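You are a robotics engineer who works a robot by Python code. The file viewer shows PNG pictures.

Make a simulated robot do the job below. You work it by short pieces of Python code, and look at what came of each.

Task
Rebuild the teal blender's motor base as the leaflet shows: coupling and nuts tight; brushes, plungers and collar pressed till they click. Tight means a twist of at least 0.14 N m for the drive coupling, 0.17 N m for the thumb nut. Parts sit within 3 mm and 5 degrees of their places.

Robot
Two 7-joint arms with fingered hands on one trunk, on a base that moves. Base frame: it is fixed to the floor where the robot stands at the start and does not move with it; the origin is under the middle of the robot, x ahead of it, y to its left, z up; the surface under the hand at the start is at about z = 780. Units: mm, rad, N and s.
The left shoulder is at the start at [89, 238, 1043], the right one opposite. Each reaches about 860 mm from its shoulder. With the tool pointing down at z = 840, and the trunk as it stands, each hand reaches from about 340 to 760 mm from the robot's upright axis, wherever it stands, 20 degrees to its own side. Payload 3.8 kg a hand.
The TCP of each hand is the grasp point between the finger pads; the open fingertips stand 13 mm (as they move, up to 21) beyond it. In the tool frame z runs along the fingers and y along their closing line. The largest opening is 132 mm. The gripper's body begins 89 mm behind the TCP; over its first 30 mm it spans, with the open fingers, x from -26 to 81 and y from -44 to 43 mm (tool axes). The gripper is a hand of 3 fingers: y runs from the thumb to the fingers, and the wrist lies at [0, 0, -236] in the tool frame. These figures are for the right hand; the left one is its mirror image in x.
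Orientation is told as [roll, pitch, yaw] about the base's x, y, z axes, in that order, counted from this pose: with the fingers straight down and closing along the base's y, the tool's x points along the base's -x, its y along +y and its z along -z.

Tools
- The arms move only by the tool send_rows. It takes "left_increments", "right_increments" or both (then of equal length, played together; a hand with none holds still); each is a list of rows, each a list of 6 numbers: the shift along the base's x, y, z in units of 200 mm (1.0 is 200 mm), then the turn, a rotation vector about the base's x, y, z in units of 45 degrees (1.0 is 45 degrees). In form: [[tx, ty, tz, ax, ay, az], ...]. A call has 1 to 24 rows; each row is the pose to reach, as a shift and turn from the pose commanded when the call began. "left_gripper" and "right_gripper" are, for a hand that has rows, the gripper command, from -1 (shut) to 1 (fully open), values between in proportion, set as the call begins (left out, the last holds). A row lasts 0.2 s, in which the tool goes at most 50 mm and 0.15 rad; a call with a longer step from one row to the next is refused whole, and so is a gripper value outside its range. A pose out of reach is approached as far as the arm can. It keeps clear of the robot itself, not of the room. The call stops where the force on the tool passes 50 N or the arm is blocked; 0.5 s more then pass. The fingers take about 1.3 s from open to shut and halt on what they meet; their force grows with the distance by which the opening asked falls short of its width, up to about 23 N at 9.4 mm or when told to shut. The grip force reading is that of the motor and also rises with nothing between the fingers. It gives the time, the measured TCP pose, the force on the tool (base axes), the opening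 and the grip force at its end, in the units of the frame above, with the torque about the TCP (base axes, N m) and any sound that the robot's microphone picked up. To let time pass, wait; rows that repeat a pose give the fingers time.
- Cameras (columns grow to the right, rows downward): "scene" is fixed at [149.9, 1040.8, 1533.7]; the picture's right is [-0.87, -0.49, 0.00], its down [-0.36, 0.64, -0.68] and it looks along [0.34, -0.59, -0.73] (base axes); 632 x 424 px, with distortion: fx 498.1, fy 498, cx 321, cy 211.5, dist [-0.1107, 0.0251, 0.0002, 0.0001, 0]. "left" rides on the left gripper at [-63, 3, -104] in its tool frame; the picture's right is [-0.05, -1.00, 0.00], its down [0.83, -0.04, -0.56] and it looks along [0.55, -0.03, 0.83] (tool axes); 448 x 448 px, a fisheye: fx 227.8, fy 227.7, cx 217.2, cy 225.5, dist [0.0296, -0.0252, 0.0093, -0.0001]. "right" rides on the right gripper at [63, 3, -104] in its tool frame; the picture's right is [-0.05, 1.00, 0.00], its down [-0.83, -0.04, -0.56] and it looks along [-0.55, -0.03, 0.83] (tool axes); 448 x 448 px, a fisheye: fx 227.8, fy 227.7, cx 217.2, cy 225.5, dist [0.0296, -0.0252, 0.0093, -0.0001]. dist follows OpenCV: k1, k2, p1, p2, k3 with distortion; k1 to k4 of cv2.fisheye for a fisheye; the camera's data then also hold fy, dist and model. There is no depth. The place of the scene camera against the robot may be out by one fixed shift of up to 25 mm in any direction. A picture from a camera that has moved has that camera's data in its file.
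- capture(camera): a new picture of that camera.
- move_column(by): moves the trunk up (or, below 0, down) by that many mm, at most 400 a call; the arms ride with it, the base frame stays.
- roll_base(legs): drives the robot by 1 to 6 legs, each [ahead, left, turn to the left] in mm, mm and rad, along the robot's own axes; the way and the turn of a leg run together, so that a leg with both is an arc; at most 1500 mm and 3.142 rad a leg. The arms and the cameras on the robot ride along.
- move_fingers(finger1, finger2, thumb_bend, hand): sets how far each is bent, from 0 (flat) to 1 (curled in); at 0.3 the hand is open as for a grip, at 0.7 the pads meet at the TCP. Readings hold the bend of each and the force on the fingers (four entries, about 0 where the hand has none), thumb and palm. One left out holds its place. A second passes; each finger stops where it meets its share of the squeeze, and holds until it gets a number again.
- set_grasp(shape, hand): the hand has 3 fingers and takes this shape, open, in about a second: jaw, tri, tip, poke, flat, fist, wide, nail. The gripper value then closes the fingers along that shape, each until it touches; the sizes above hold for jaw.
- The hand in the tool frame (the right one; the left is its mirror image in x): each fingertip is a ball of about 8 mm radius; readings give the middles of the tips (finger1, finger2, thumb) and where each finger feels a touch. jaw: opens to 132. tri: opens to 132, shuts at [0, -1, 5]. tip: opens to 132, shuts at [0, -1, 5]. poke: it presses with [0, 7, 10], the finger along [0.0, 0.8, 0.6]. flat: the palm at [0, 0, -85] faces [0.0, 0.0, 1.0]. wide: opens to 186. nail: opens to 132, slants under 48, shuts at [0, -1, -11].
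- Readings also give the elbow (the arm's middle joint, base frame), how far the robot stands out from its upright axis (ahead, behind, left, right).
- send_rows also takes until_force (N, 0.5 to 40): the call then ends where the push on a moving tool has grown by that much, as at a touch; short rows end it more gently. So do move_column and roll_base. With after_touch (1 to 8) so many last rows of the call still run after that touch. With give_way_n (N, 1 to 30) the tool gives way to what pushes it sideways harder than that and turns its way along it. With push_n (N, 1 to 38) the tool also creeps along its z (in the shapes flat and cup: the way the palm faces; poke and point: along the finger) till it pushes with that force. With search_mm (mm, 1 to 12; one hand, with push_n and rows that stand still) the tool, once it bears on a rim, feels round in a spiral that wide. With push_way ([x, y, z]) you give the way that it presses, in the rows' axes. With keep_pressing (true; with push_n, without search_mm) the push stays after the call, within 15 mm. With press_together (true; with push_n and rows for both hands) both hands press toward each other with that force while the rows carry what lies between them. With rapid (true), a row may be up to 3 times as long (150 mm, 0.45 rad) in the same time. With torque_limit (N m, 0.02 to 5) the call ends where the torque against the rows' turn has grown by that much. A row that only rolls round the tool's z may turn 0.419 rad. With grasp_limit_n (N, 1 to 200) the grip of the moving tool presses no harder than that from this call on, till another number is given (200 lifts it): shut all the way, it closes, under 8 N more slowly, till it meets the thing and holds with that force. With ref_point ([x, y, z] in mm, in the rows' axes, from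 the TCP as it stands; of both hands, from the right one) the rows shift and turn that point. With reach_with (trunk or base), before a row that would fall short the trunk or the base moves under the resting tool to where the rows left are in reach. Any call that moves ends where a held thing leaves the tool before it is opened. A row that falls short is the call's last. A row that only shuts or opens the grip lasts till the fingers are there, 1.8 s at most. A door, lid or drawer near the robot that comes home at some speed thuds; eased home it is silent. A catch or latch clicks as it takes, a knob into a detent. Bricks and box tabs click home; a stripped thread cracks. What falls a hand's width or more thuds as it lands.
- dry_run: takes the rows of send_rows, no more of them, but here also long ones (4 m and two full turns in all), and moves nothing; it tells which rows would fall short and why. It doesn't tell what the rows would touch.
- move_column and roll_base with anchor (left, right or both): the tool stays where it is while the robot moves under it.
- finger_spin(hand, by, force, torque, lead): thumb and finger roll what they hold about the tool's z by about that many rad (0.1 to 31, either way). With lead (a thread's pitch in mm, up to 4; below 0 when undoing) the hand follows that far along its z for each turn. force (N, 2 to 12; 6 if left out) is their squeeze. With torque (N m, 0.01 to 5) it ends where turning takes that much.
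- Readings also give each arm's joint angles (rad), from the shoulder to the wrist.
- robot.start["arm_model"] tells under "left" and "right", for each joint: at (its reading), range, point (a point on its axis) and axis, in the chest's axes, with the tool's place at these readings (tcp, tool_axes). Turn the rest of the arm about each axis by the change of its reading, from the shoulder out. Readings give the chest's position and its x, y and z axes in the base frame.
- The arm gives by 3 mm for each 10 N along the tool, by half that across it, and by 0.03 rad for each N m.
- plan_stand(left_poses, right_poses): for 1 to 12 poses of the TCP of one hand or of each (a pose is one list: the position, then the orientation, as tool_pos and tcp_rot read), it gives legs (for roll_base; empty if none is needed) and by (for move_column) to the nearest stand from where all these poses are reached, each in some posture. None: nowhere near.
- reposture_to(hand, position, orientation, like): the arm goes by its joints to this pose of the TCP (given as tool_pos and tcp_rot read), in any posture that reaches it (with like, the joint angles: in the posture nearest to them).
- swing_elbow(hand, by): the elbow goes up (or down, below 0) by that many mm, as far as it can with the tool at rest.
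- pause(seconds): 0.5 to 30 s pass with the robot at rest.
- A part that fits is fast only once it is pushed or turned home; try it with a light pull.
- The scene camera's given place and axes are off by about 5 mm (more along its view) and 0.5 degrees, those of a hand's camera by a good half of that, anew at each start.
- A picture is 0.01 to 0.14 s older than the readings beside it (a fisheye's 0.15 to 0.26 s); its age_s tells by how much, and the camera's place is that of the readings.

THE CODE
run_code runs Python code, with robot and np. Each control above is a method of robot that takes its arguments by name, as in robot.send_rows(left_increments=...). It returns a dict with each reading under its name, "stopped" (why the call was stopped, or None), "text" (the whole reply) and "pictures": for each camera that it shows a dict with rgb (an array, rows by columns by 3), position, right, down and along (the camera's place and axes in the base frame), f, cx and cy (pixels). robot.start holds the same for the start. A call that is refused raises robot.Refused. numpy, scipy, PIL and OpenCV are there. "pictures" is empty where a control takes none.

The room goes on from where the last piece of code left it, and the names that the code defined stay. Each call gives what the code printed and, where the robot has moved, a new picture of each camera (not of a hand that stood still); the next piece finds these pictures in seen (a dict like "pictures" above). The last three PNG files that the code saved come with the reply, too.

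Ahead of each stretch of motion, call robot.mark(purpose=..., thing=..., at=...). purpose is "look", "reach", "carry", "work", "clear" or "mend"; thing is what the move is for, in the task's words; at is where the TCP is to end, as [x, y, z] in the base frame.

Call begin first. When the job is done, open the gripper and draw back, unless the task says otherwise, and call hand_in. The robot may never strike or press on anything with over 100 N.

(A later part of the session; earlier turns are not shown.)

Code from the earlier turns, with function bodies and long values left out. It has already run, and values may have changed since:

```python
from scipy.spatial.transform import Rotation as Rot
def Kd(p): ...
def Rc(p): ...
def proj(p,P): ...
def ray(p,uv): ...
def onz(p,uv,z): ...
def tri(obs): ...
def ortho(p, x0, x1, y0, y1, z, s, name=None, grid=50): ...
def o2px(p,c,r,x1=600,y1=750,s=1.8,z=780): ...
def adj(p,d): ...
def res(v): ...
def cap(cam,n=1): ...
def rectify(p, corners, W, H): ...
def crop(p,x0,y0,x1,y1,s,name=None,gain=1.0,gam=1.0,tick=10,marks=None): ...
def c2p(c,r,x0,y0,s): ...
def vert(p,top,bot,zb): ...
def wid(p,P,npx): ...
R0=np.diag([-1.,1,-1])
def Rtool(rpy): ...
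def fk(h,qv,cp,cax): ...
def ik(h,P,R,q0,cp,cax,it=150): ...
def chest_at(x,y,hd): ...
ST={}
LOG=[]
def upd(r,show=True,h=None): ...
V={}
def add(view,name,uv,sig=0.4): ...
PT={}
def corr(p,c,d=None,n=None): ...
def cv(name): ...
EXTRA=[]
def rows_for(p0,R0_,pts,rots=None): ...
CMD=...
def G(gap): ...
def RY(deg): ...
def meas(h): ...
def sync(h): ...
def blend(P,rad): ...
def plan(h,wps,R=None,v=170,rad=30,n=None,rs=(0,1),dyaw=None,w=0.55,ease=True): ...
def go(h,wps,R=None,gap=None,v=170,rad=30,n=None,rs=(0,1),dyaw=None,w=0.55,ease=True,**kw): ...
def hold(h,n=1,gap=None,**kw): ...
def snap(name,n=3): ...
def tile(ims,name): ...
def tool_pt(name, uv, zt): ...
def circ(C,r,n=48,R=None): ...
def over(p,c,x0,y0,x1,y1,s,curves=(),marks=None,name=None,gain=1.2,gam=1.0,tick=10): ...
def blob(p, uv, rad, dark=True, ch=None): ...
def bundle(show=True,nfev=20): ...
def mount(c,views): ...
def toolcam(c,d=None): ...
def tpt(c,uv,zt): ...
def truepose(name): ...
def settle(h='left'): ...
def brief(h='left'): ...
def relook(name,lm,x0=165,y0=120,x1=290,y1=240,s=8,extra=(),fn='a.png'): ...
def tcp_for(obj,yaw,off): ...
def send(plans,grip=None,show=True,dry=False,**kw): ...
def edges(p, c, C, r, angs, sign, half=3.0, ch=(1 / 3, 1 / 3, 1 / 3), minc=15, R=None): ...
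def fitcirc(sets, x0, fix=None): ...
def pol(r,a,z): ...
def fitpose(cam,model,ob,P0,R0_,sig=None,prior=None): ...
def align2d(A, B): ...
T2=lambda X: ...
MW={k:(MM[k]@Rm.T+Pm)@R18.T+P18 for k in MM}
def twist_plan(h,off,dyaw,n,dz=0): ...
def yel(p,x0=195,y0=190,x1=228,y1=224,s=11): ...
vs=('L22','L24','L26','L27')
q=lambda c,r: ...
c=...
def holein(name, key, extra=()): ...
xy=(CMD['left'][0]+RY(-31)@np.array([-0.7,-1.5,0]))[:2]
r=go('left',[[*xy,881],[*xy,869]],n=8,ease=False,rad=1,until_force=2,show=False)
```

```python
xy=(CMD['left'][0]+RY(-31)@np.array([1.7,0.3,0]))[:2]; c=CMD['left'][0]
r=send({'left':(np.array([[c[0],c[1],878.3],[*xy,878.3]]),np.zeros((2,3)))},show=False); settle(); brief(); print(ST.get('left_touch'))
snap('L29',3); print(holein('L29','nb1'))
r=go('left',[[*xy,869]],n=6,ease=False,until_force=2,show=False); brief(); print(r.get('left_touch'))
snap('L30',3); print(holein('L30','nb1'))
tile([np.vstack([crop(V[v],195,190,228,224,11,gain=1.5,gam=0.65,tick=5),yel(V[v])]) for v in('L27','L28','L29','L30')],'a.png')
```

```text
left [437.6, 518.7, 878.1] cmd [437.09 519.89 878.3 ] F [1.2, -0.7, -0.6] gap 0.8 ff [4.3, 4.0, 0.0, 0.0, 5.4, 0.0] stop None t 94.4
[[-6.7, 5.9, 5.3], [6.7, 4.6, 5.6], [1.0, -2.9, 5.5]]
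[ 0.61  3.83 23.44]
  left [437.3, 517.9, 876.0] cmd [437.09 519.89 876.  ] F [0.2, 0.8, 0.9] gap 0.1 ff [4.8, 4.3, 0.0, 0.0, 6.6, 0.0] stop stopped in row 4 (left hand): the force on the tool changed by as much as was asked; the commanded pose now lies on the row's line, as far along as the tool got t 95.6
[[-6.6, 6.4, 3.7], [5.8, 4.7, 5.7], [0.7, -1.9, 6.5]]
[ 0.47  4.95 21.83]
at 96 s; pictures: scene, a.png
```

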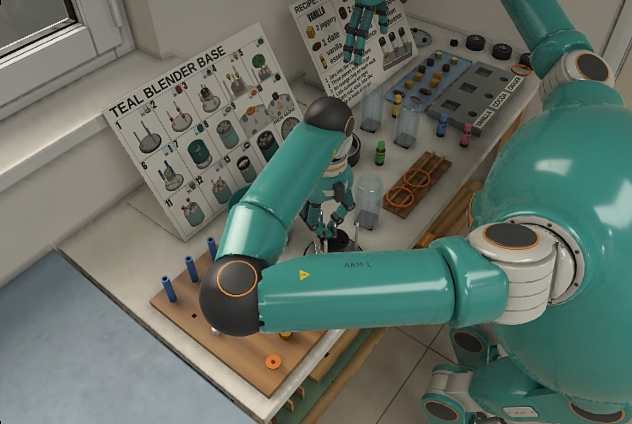

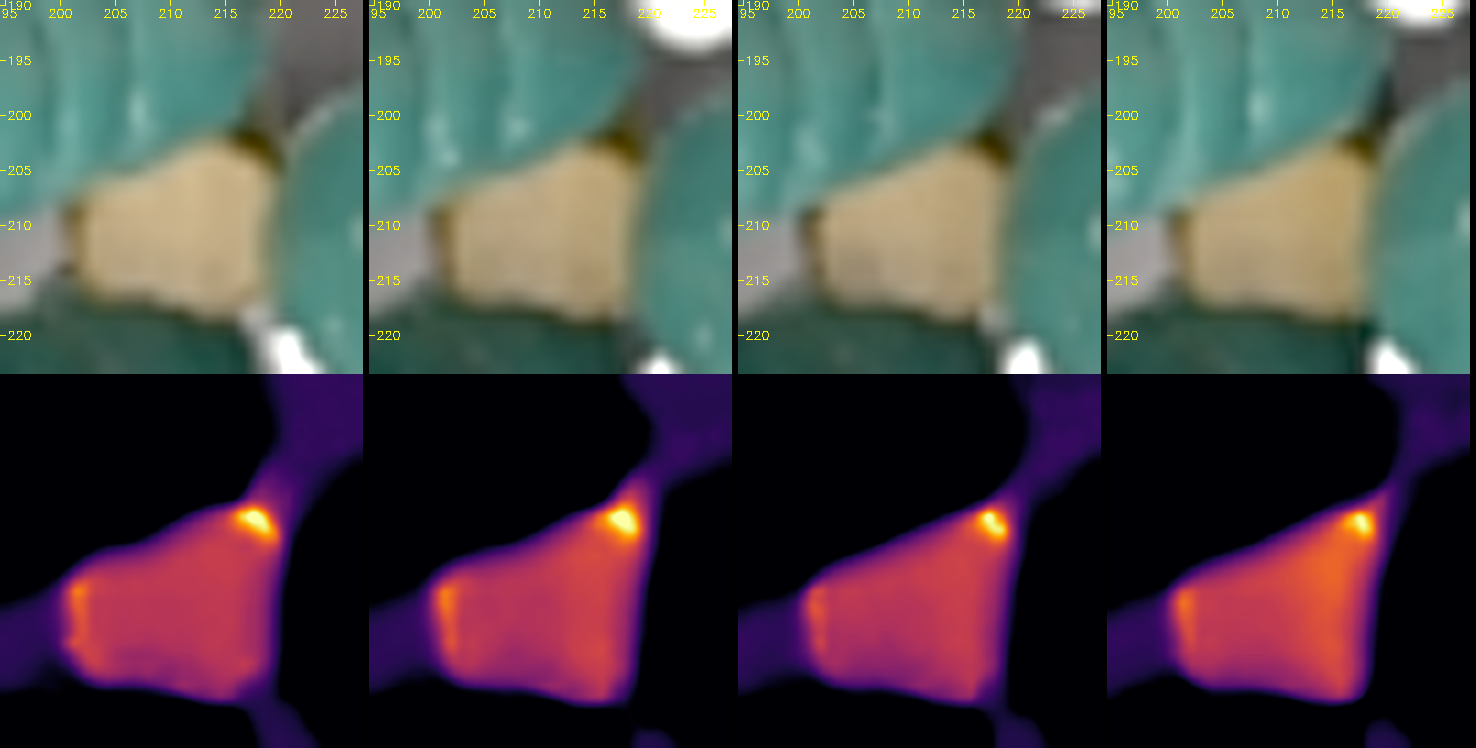

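```python
print('jar top',tri([(cv('R1'),np.array([226,143.])),(cv('S0'),np.array([369.3,183.]))]),tri([(cv('L0'),np.array([159.5,41.])),(cv('R1'),np.array([226,143.]))]))
def look_pose(target,azim,dist,elev,tilt,c='R'):
    a=np.radians(azim); cam=np.array(target)+np.array([np.cos(a)*dist,np.sin(a)*dist,dist*np.tan(np.radians(elev))])
    yw=azim+180 if c=='R' else azim
    ax=np.array([-np.sin(a),np.cos(a),0])
    R=Rot.from_rotvec(ax*np.radians(tilt)).as_matrix()@RY(yw)
    return cam-R@toolcam(c)['position'],R
Pv,Rv=look_pose([438.4,522.5,860],-56,200,32,10); print(Pv,Rv[:,2],Rot.from_matrix(Rv@R0.T).as_euler('xyz'))
pr=plan('right',[[535,330,1000],Pv],R=Rv,rs=(0,0.9),v=150,w=0.7,rad=60); print(len(pr[0]))
send({'right':pr},dry=True)
```

```text
jar top (array([413.09, 392.55, 892.2 ]), [array([0.2, 0.9]), array([0.6, 0.3])]) (array([412.86, 392.47, 887.71]), [array([-0., -0.]), array([-0., -0.])])
[506.85 428.24 890.65] [-0.1   0.14 -0.98] [ 0.   -0.17  2.16]
23
every row is in reach
right fingertips at the last pose, as now bent (base frame): [[451.0, 377.0, 883.0], [438.0, 397.0, 887.0], [568.0, 470.0, 886.0]]
at 96 s; pictures: scene
```

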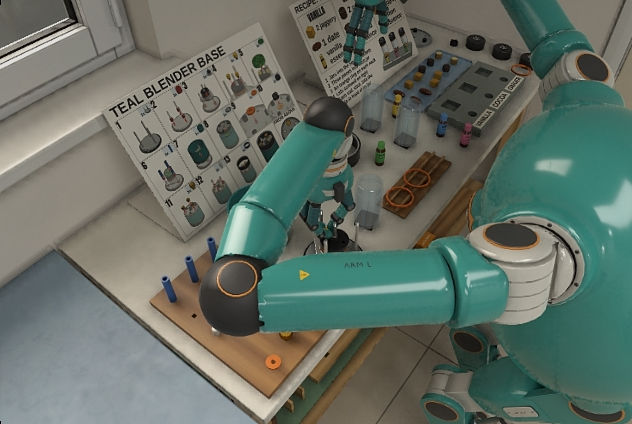

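```python
robot.mark(purpose='look',thing='brush',at=Pv.tolist())
c=CMD['left'][0]
send({'right':pr,'left':plan('left',[[c[0],c[1],879.5]],n=2)},grip={'right':G(30)},show=False); settle(); brief(); brief('right')
snap('R6',8); snap('L31',3); print(holein('L31','nb1'))
u=proj(cv('R6'),PT['nb1'])[0]; print(u)
over(V['R6'],cv('R6'),int(u[0])-45,int(u[1])-40,int(u[0])+45,int(u[1])+60,10,marks=[PT[k] for k in('nb1','nb2','ntop','At','Bt','Ct')],name='a.png',gain=1.6,gam=0.7)
```

```text
left [436.4, 519.4, 878.4] cmd [437.09 519.89 879.5 ] F [-1.0, 0.8, 0.8] gap 0.5 ff [4.6, 4.5, 0.0, 0.0, 6.0, 0.0] stop None t 101.1
  right [506.4, 427.3, 890.8] cmd [506.85 428.24 890.65] F [-0.4, 0.5, 0.4] gap 29.9 ff [0.0, 0.0, 0.0, 0.0, 0.0, 0.0] stop None t 101.1
[ 0.34  4.14 25.28]
[225.49 278.77]
at 101 s; pictures: scene, right, left, a.png
```

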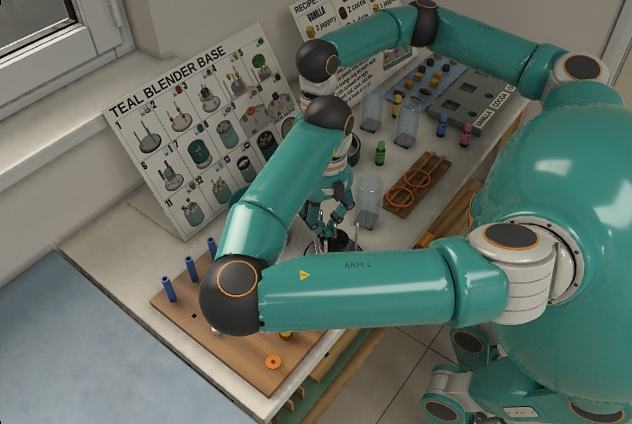

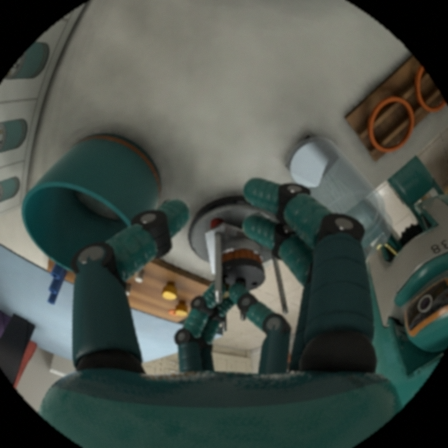

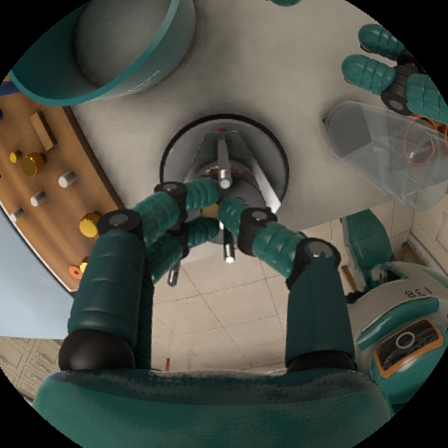

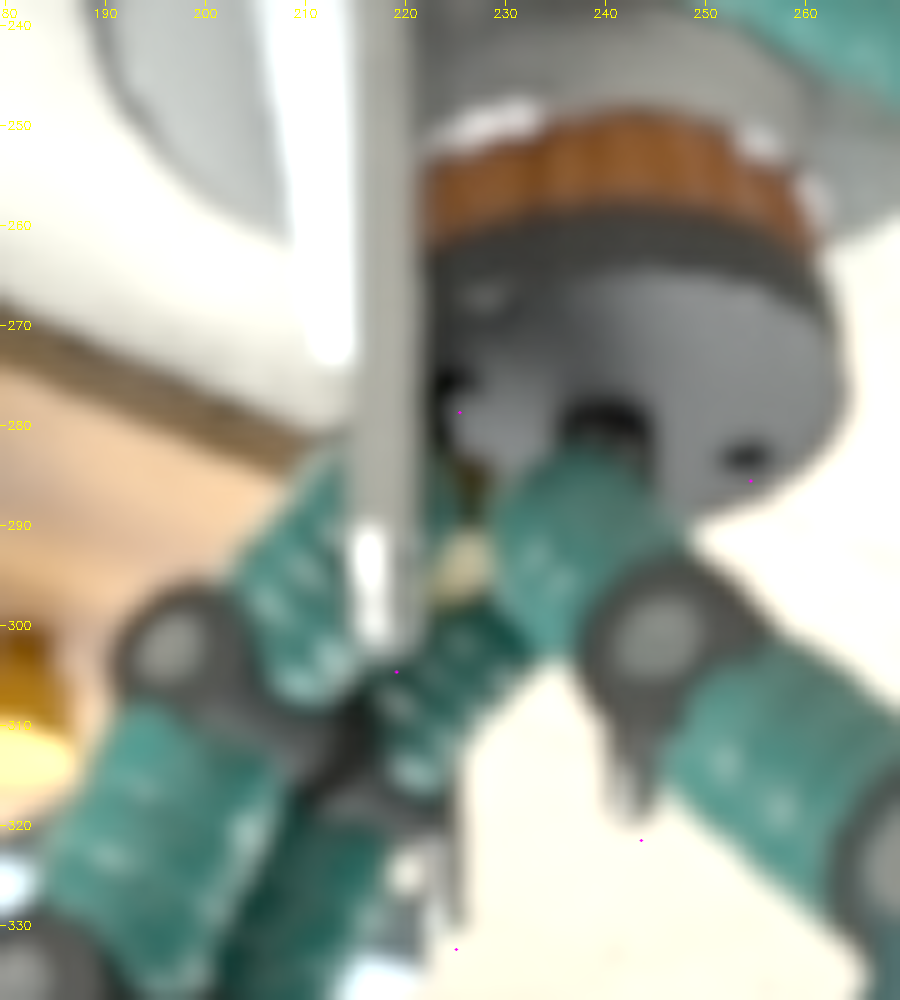

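```python
robot.mark(purpose='carry',thing='brush',at=[*CMD['left'][0][:2],869])
c=CMD['left'][0]
go('left',[[c[0]-2.1,c[1]-1.45,880.5]],n=2,show=False); settle(); brief()
snap('R7',8); snap('L32',3); print(holein('L32','nb1'))
tile([crop(V[v],212,264,242,304,18,gain=2.0,gam=0.75,tick=5) for v in('R6','R7')],'a.png')
tile([np.vstack([crop(V[v],195,190,228,224,11,gain=1.5,gam=0.65,tick=5),yel(V[v])]) for v in('L22','L31','L32')],'b.png')
```

```text
left [434.9, 517.4, 879.6] cmd [434.99 518.44 880.5 ] F [-0.4, -0.1, 0.5] gap 0.5 ff [4.5, 4.7, 0.1, 0.1, 6.0, 0.1] stop None t 102.4
[-1.47  6.41 24.66]
at 102 s; pictures: scene, a.png, b.png
```

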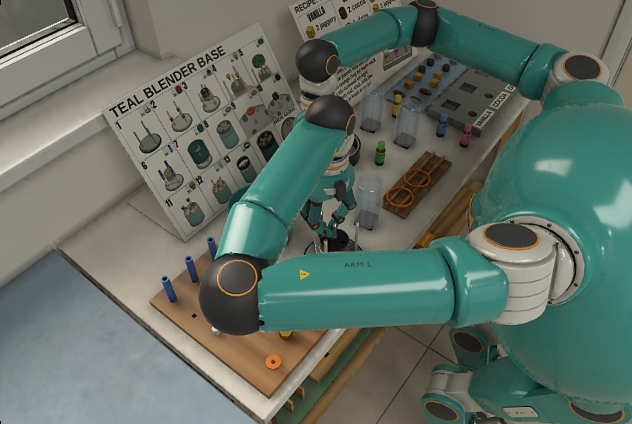

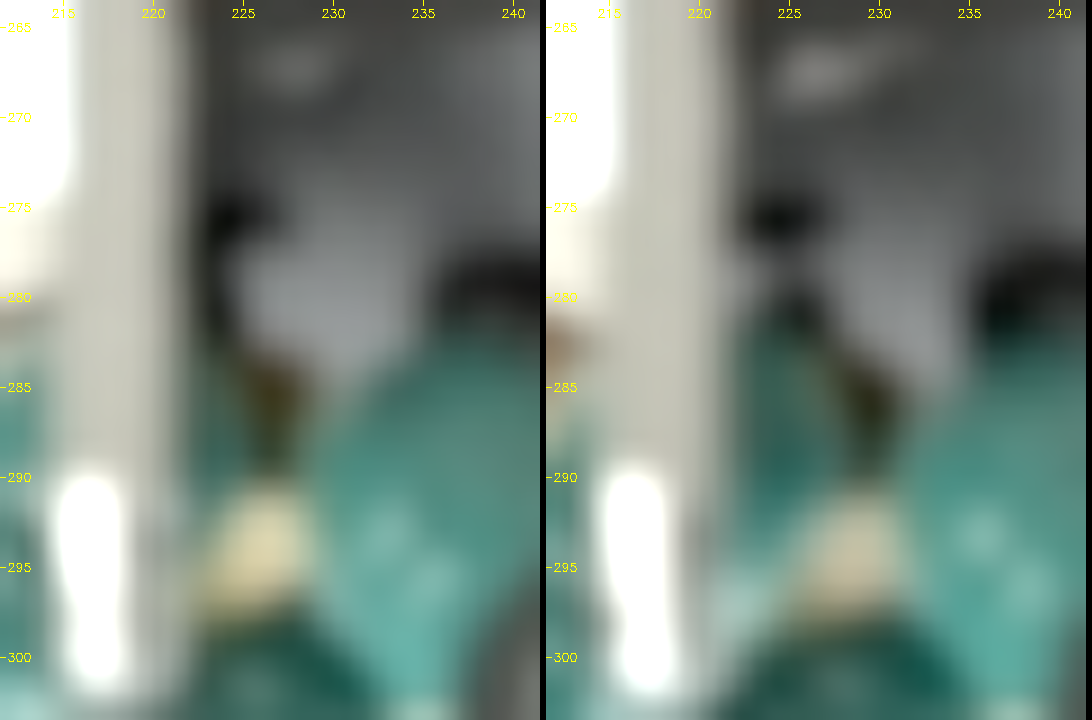

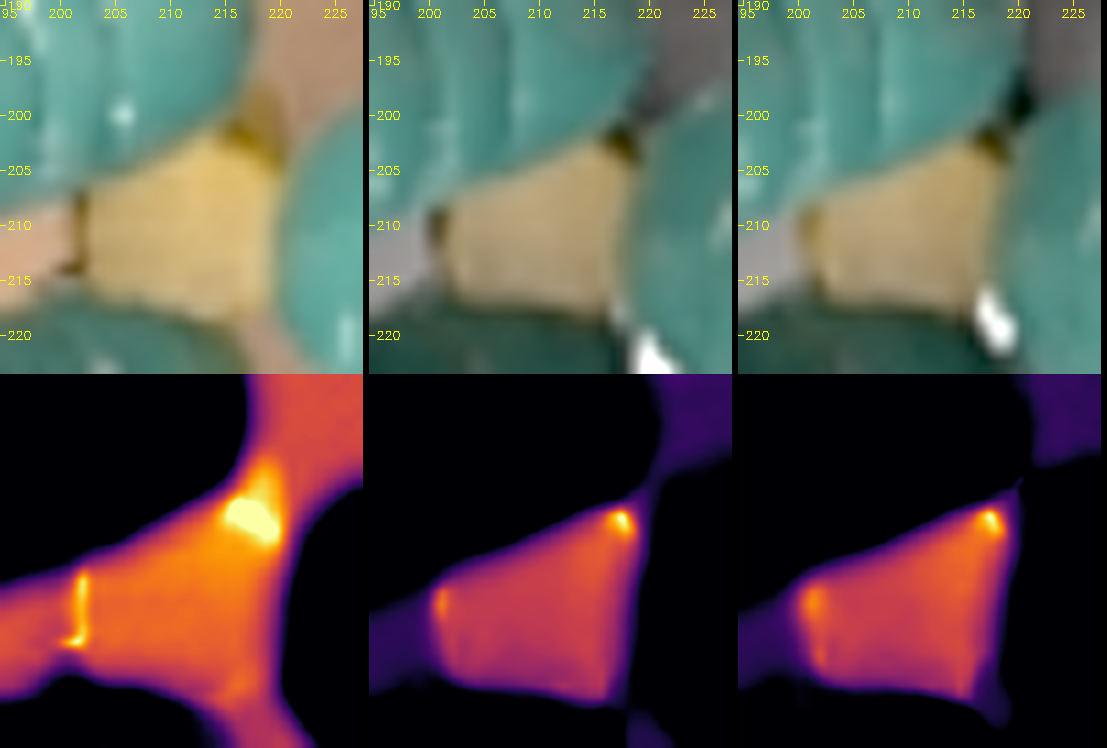

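```python
c=CMD['left'][0]; xy=c[:2]+2.4*np.array([0.559,-0.829])+0.5*np.array([0.829,0.559])
r=go('left',[[*xy,879.5],[*xy,872]],n=6,ease=False,rad=0.5,until_force=2,show=False); brief(); settle(); print(ST['left_mean force'])
snap('R8',8); snap('L33',3); print(holein('L33','nb1'))
tile([crop(V[v],212,264,242,304,16,gain=2.0,gam=0.75,tick=5) for v in('R7','R8')],'a.png')
```

```text
left [437.8, 515.7, 874.0] cmd [436.75 516.73 874.  ] F [0.6, 0.0, 0.6] gap 0.5 ff [4.3, 5.8, 0.0, 0.1, 6.0, 0.0] stop stopped in row 6 (left hand): the force on the tool changed by as much as was asked; the commanded pose now lies on the row's line, as far along as the tool got t 104.2
[0.47, 0.11, 0.4]
[ 1.63  6.6  21.05]
at 105 s; pictures: scene, left, a.png
```

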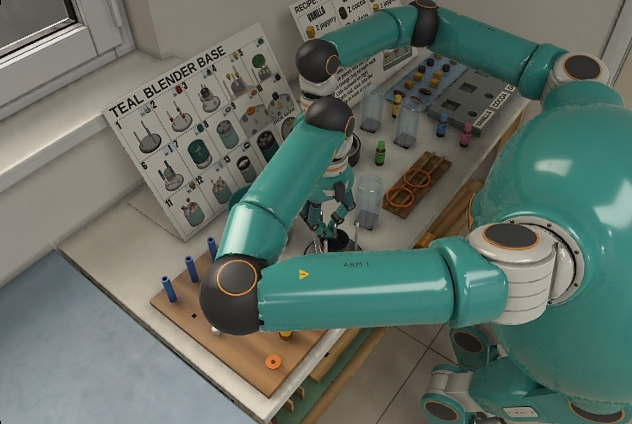

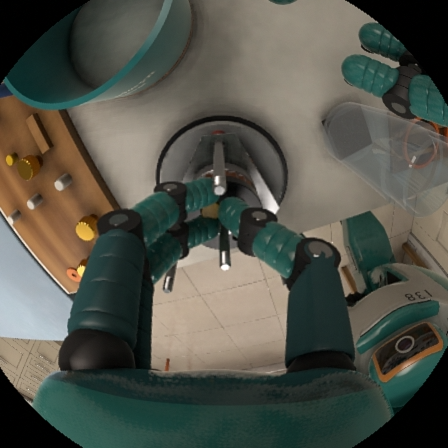

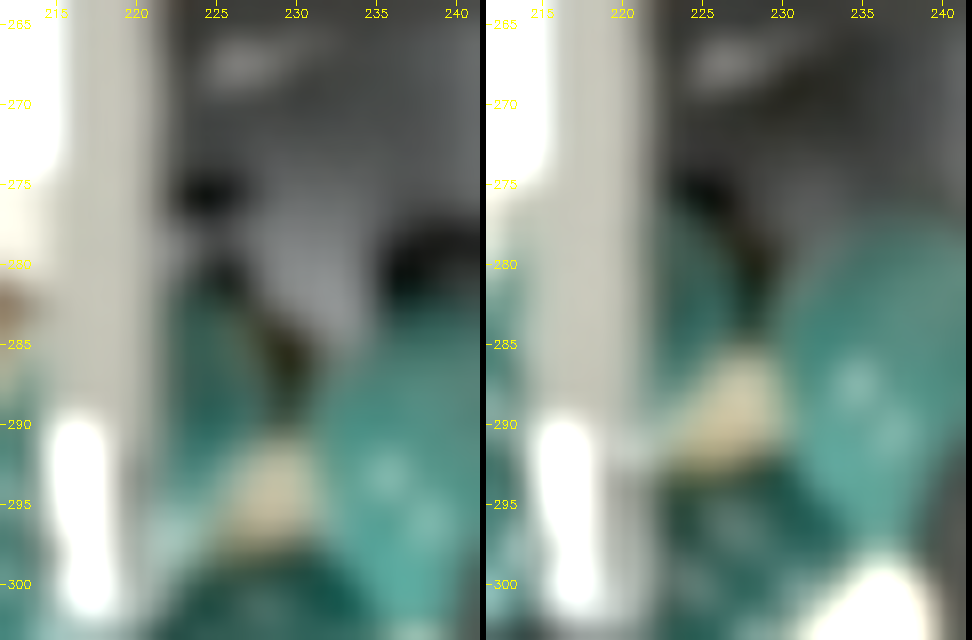

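```python
c=CMD['left'][0]; d=RY(-31)@np.array([1.0,2.3,0])
P,RV=twist_plan('left',(0.6,4.2),-4,6)
u=np.array([.3,.65,1,1,1,1])[:,None]; P=P*0+P[-1]*u+c*(1-u)+d*u; RV=RV[-1]*u
P[:,2]=[873.8,873.3,872.5,871,869.5,868]
r=send({'left':(P,RV)},until_force=3,show=False); brief(); settle(); print(ST['left_mean force'],ST.get('left_touch'))
snap('R9',8); snap('L34',3); print(holein('L34','nb1'))
tile([crop(V[v],212,264,242,304,16,gain=2.0,gam=0.75,tick=5) for v in('R8','R9')],'a.png')
tile([np.vstack([crop(V[v],195,190,228,224,11,gain=1.5,gam=0.65,tick=5),yel(V[v])]) for v in('L22','L33','L34')],'b.png')
```

```text
left [438.3, 517.6, 869.0] cmd [436.81 519.34 868.  ] F [0.0, -0.8, 1.0] gap 0.5 ff [4.6, 5.3, 0.0, 0.1, 7.1, 0.0] stop None t 106.4
[-0.49, -0.39, 0.95] [[-5.9, 6.5, 4.7], [7.4, 3.9, 5.9], [0.4, -2.0, 4.6]]
[ 0.22  4.96 15.02]
at 107 s; pictures: scene, left, a.png, b.png
```

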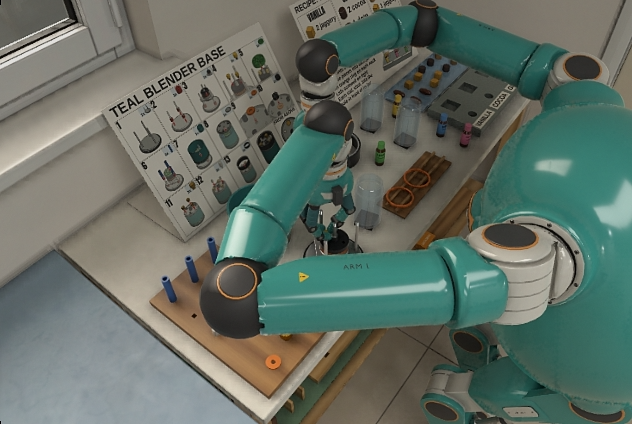

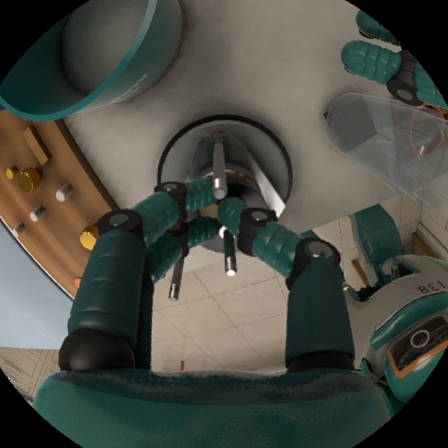

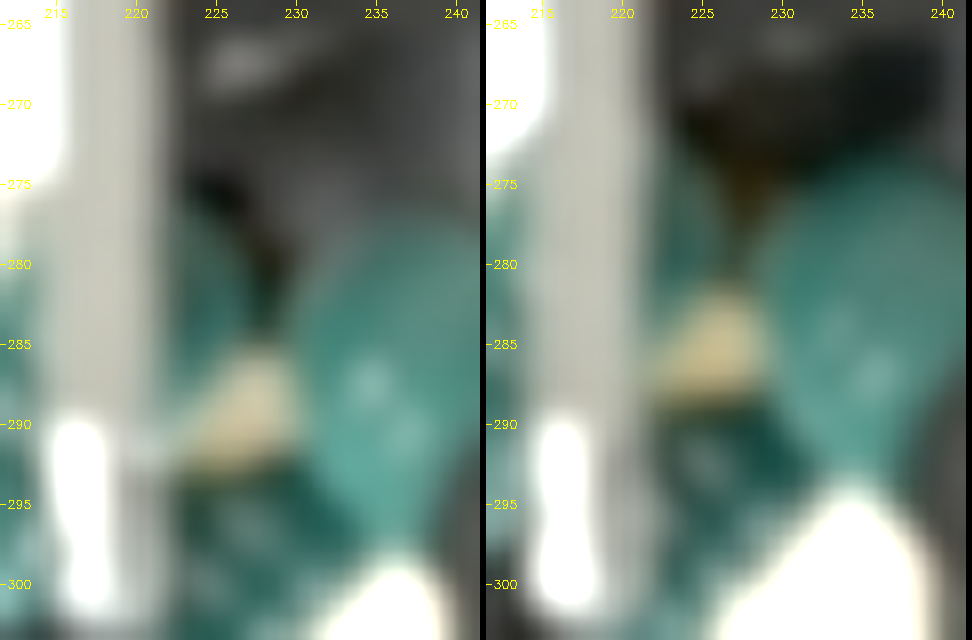

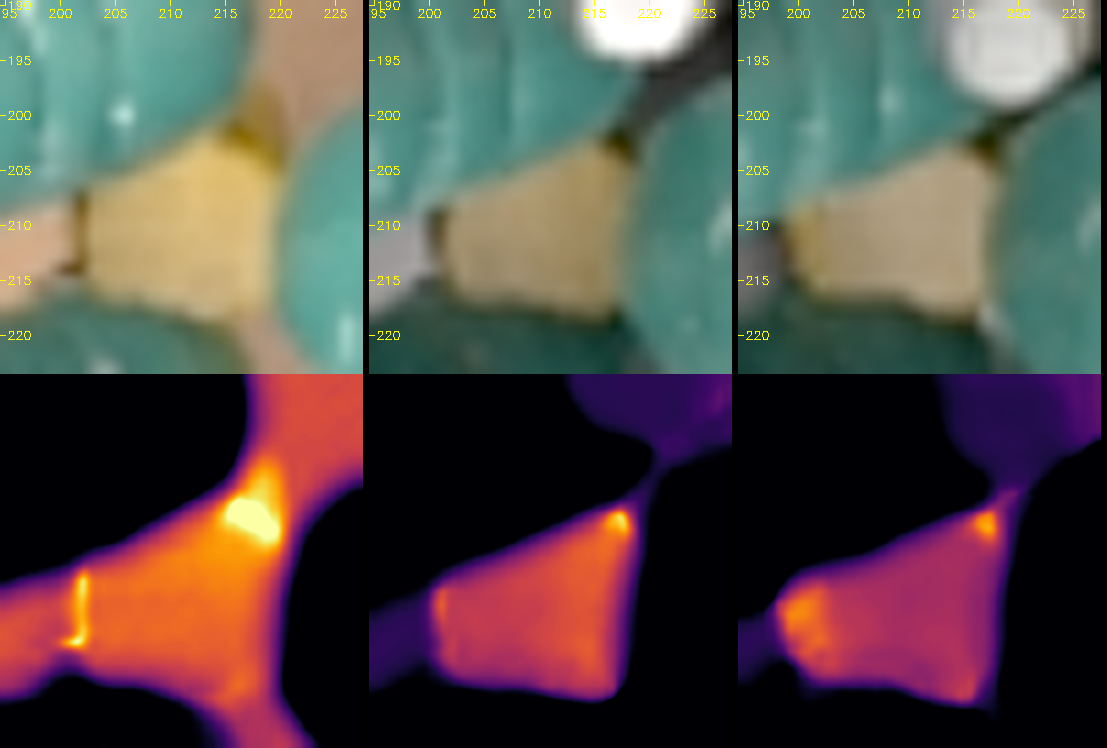

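```python
def sounds(r): return [l for l in r['text'].split('\n') if any(w in l.lower() for w in('sound','click','heard','thud','crack','micro'))]
print([ (l['time_s'],sounds(l)) for l in LOG if sounds(l)])
robot.mark(purpose='work',thing='brush',at=[*CMD['left'][0][:2],866])
c=CMD['left'][0]
r=go('left',[[c[0]+0.2,c[1]+0.4,862.5]],n=5,ease=False,until_force=11,show=False); brief(); print(sounds(r),r.get('left_touch'))
snap('L35',3); print(holein('L35','nb1')); crop(V['L35'],180,170,250,240,8,'a.png',gain=1.5,gam=0.7)
```

```text
[]
  left [438.0, 517.1, 866.8] cmd [437.01 519.74 862.5 ] F [-1.0, 1.2, 9.9] gap 0.3 ff [10.1, 6.3, 0.0, 0.0, 11.0, 0.1] stop None t 108.0
['heard: snap'] [[-6.7, 5.8, 10.4], [6.8, 4.7, 5.0], [1.4, -4.3, 6.7]]
[ 0.45  4.61 12.99]
at 108 s; pictures: scene, a.png
```

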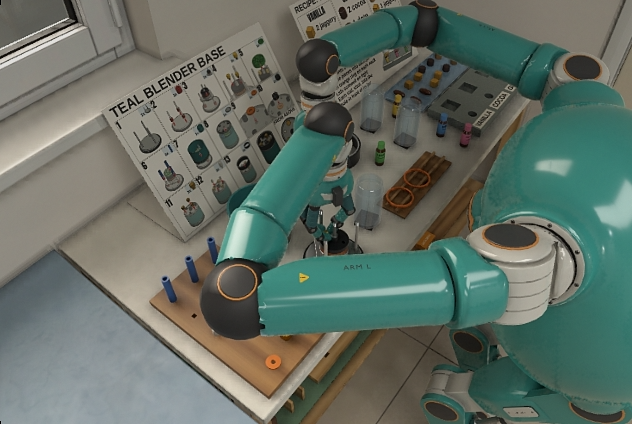

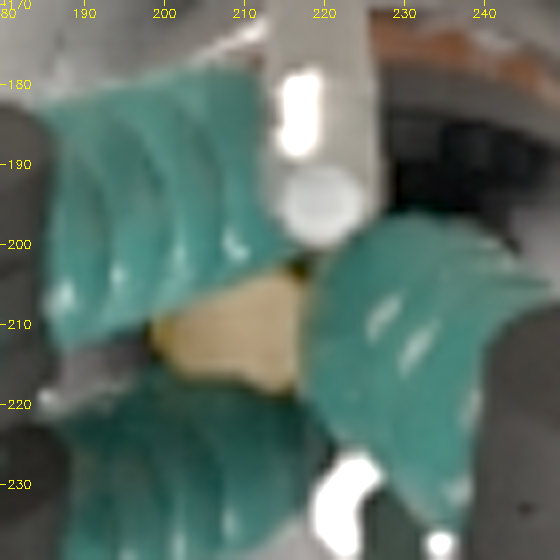

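```python
c=CMD['left'][0]
r=go('left',[[c[0],c[1],871.2]],n=3,show=False); settle(); brief(); print(ST['left_mean force'],sounds(r))
robot.mark(purpose='clear',thing='brush',at=[c[0],c[1],925])
r=hold('left',1,gap=20,show=False); brief(); print(sounds(r))
snap('L36',2)
c=CMD['left'][0]; T=np.r_[tcp_for(PT['yel1'],12,(0,4.0)),822]
robot.mark(purpose='reach',thing='brush',at=[T[0],T[1],808])
go('left',[[c[0],c[1],942],[T[0]-20,T[1],915],T],R=RY(12),rs=(0.3,0.9),rad=[24,50],show=False,v=170,w=0.72); settle(); brief()
snap('L37'); snap('R10',4)
tile([over(V['L37'],cv('L37'),170,160,270,240,6,marks=list(PT.values())),crop(V['R10'],205,240,275,320,6,gain=1.6,gam=0.75)],'a.png')
```

```text
left [436.9, 517.3, 872.1] cmd [437.01 519.74 871.2 ] F [0.6, -0.3, 1.6] gap 0.2 ff [0.0, 2.4, 0.0, 0.0, 2.6, 0.0] stop None t 109.5
[-0.23, -0.11, -0.15] []
  left [438.2, 518.4, 873.4] cmd [437.01 519.74 871.2 ] F [-1.0, -0.3, 0.2] gap 20.2 ff [0.1, 0.0, 0.0, 0.0, 0.0, 0.0] stop None t 111.0
[]
  left [566.2, 694.7, 823.4] cmd [566.26 696.2  822.  ] F [-0.8, -0.5, 0.0] gap 20.3 ff [0.0, 0.1, 0.0, 0.0, 0.1, 0.1] stop None t 114.6
at 115 s; pictures: scene, left, a.png
```

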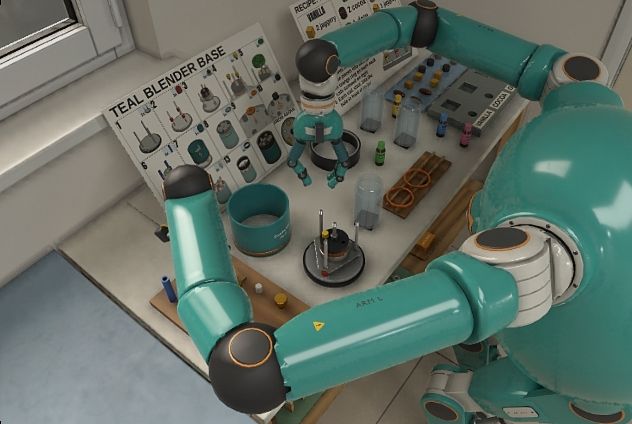

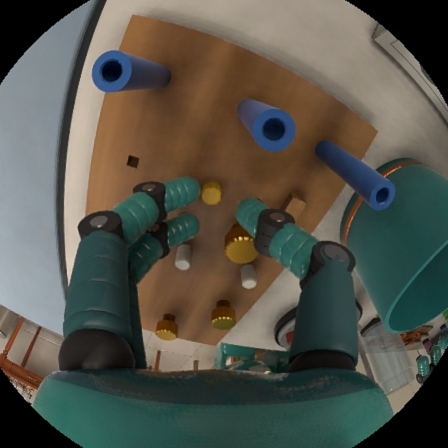

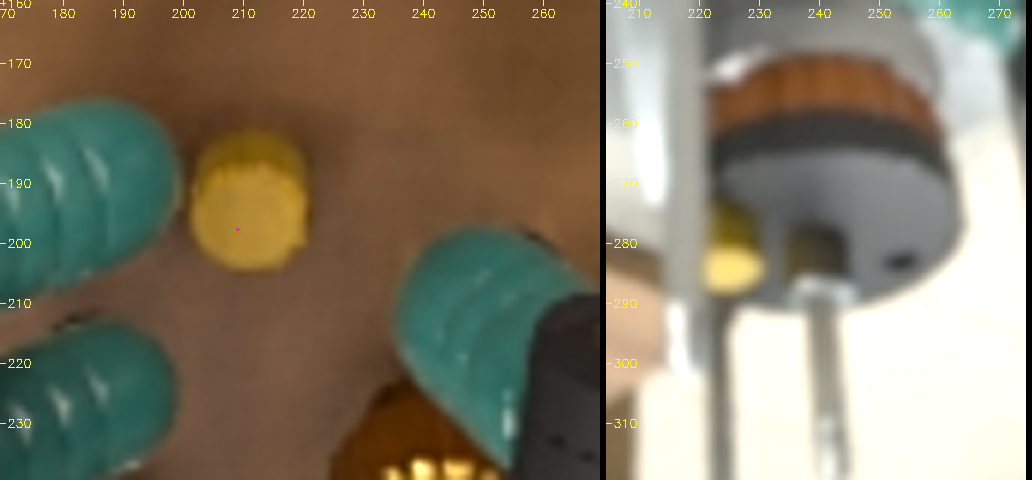

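```python
o=tpt('L',(211.0,195.4),18.6)[0]; print(o)
T=CMD['left'][0]+RY(12)@np.array([o[0]-0.2,o[1]-3.6,0])
r=go('left',[[T[0],T[1],814],[T[0],T[1],805.5]],n=5,ease=False,rad=3,until_force=2,show=False); brief(); print(r.get('left_touch'),r['left_fingertips'])
snap('L38',2)
r=hold('left',1,gap=0,grasp_limit_n=5,show=False); brief(); print(r.get('left_touch'),r['left_fingertips'])
snap('L39',3)
tile([crop(V[v],190,185,232,228,11,gain=1.5,gam=0.65,tick=5) for v in('L38','L39','L20')],'a.png')
```

```text
[-1.8   4.48 18.6 ]
  left [569.3, 695.8, 809.1] cmd [568.04 697.48 809.1 ] F [-1.2, 0.4, -0.2] gap 20.3 ff [0.4, 0.0, 0.0, 0.1, 0.2, 0.1] stop stopped in row 5 (left hand): the force on the tool changed by as much as was asked; the commanded pose now lies on the row's line, as far along as the tool got t 116.4
[[-14.6, 16.4, 15.0], None, None] [[-11.2, 17.5, 4.8], [12.0, 17.4, 5.9], [0.3, -19.0, 4.9]]
  left [569.5, 695.8, 809.3] cmd [568.04 697.48 809.1 ] F [0.0, -0.3, 1.4] gap 5.2 ff [0.2, 0.2, 0.1, 0.0, 0.9, 0.1] stop None t 117.1
[None, None, [-1.1, -8.4, 11.5]] [[-11.8, 10.8, 5.2], [12.1, 13.1, 5.1], [0.1, -10.9, 4.3]]
at 117 s; pictures: scene, left, a.png
```

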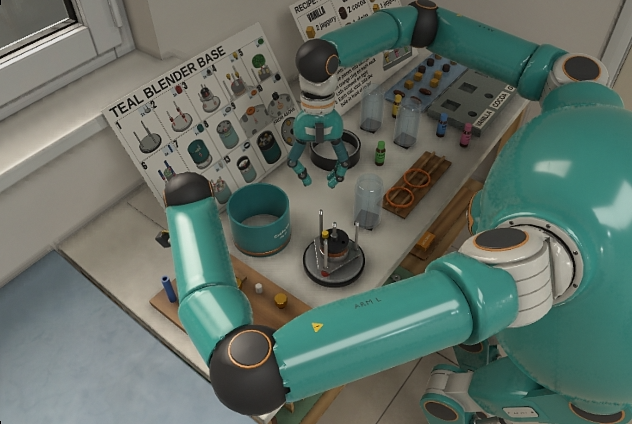

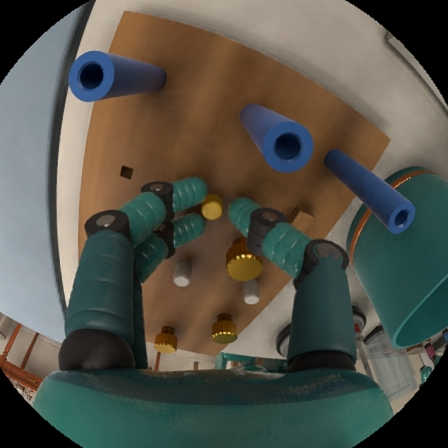

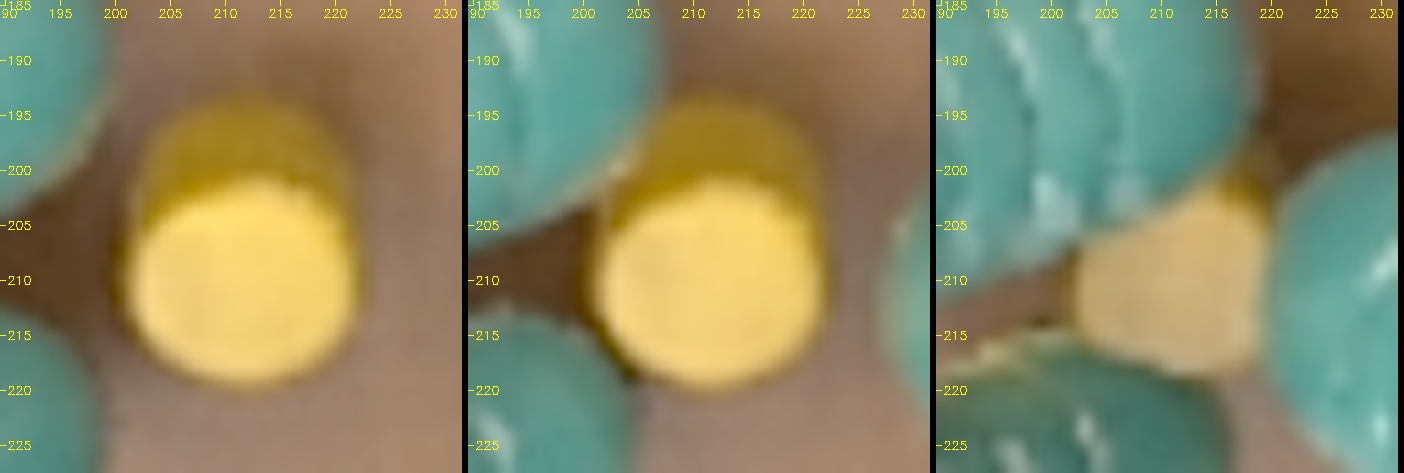

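```python
c=CMD['left'][0]
r=send({'left':(np.array([c+[0,0,0.5]]*4),np.zeros((4,3)))},grip={'left':-1.0},grasp_limit_n=6,show=False); brief(); print(r.get('left_touch'),r['left_fingertips'],r['left_grip_force'])
snap('L40',3)
tile([crop(V[v],190,185,232,228,11,gain=1.5,gam=0.65,tick=5) for v in('L39','L40','L20')],'a.png')
```

```text
left [569.4, 695.7, 809.1] cmd [568.04 697.48 809.6 ] F [-1.3, -0.1, 0.4] gap 2.1 ff [1.7, 3.0, 0.0, 0.0, 4.8, 0.0] stop None t 118.0
[[-4.8, 4.3, 5.3], [5.5, 8.3, 5.5], [1.2, -0.9, 4.3]] [[-12.7, 6.0, 4.1], [12.4, 10.3, 5.0], [0.4, -8.4, 3.5]] 5.8
at 118 s; pictures: scene, a.png
```

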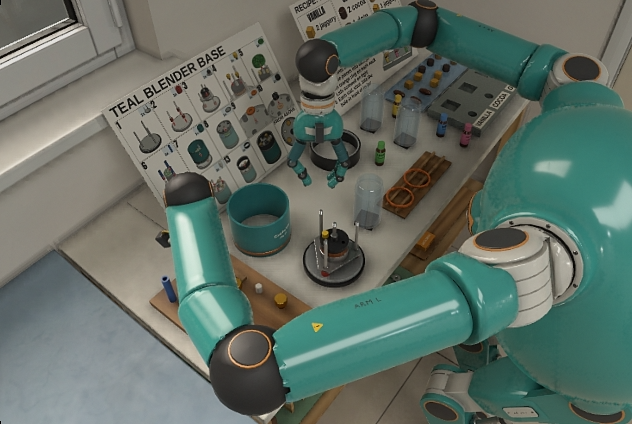

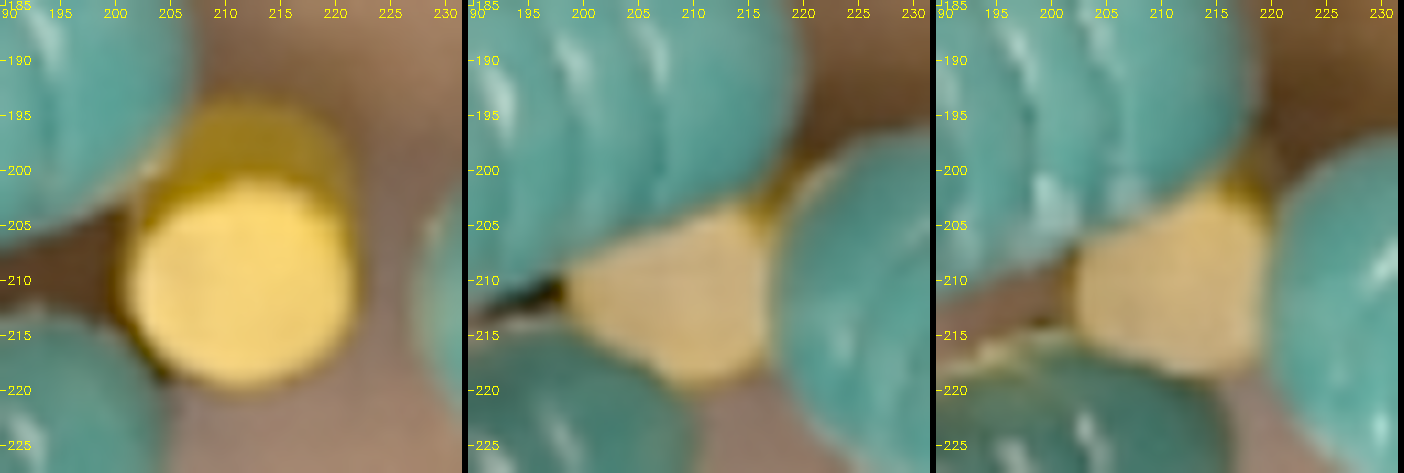

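```python
c=CMD['left'][0]; T=np.r_[tcp_for(PT['nb2'],0,(0.3,4.8)),928]
robot.mark(purpose='carry',thing='brush',at=[T[0],T[1],868])
go('left',[[c[0],c[1],826]],n=4,ease=False,show=False); brief()
go('left',[[c[0],c[1],938],T],R=RY(0),rs=(0.3,1),rad=75,show=False,v=130); settle(); brief(); print(ST.get('left_touch'),ST['left_fingertips'])
snap('L41'); snap('R11',8)
P,R=truepose('L41'); tip=P+R@np.array([0.3,4.8,22]); u=proj(cv('R11'),tip)[0]; print(u)
over(V['R11'],cv('R11'),int(u[0])-25,int(u[1])-20,int(u[0])+25,int(u[1])+35,16,marks=[tip,P+R@np.array([0.3,4.8,4.5]),PT['At'],PT['Ct'],PT['ntop'],PT['Bt']],name='a.png',gain=1.5,gam=0.8,tick=5)
over(V['L41'],cv('L41'),170,130,270,240,8,marks=[PT[k] for k in('nb1','nb2','ntop','At','Bt','Ct')],name='b.png',gain=1.5,gam=0.8)
```

```text
left [568.0, 694.9, 824.3] cmd [568.04 697.48 826.  ] F [0.6, 0.0, 0.5] gap 2.5 ff [1.9, 2.9, 0.1, 0.0, 4.4, 0.0] stop None t 119.2
  left [403.5, 513.4, 927.9] cmd [402.81 514.17 928.  ] F [1.3, -0.4, -0.3] gap 2.3 ff [1.8, 2.7, 0.0, 0.0, 4.0, 0.0] stop None t 123.4
[[-5.3, 4.7, 5.2], [5.7, 7.2, 6.1], [0.8, -1.1, 4.7]] [[-12.3, 6.5, 4.2], [12.4, 10.3, 5.0], [0.4, -8.4, 3.5]]
[260.78 328.82]
at 123 s; pictures: scene, left, a.png, b.png
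```

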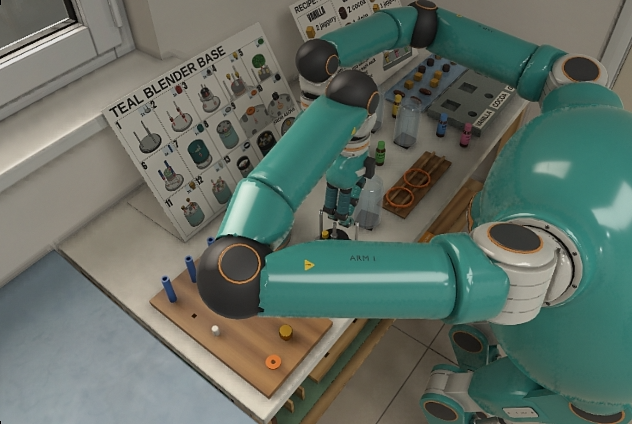

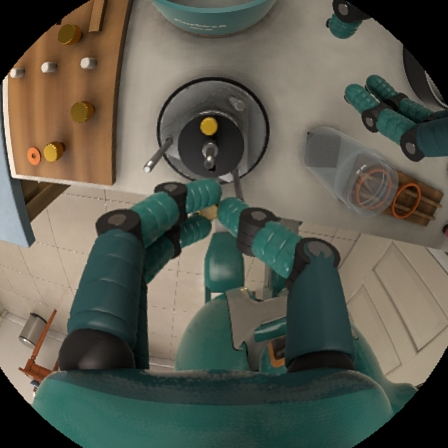

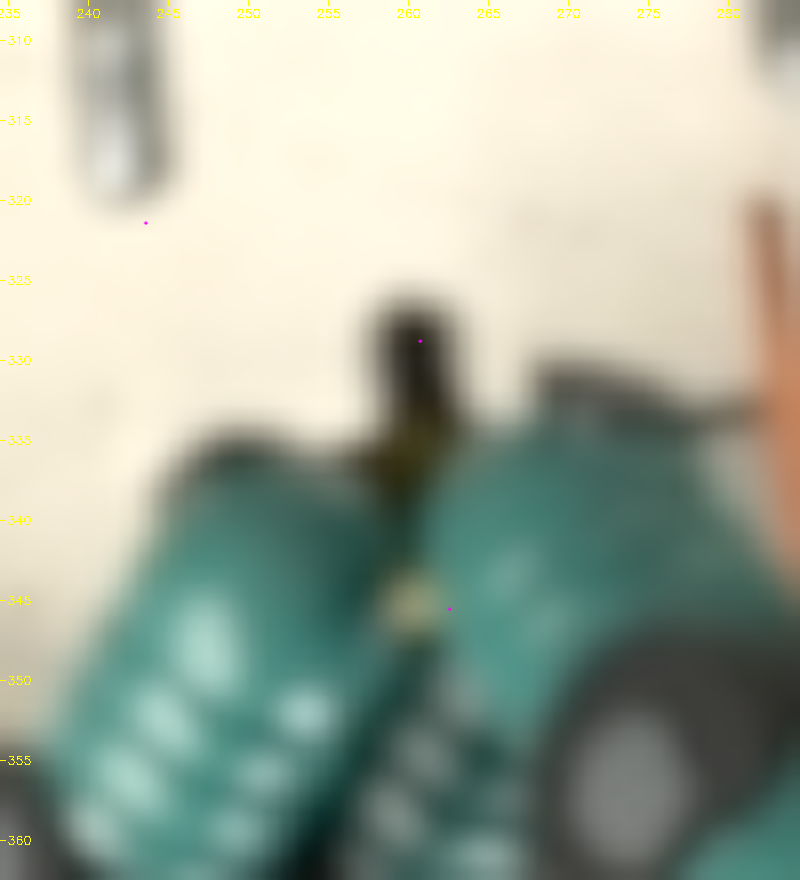

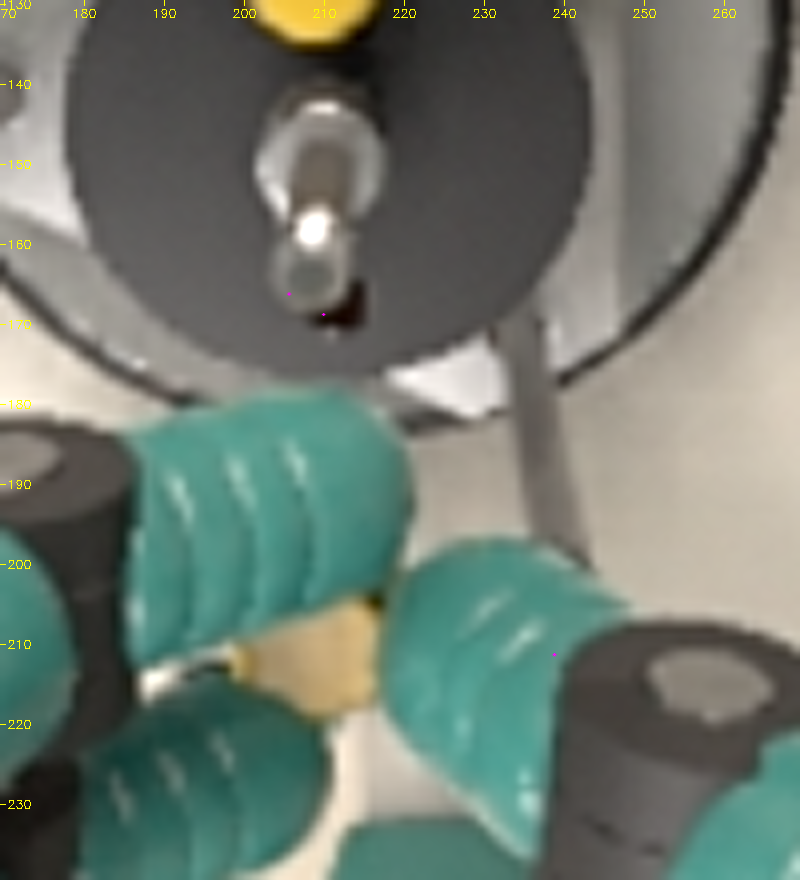

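```python
over(V['R11'],cv('R11'),205,265,300,345,11,marks=[PT[k] for k in('nb1','nb2','ntop','At','Bt','Ct')],name='a.png',gain=1.3,gam=0.9,tick=5)
over(V['L41'],cv('L41'),135,85,260,180,8,marks=[PT[k] for k in('nb1','nb2','ntop','At','Bt','Ct')],name='b.png',gain=1.4,gam=0.9,tick=5)
```

```text
at 123 s; pictures: a.png, b.png
```

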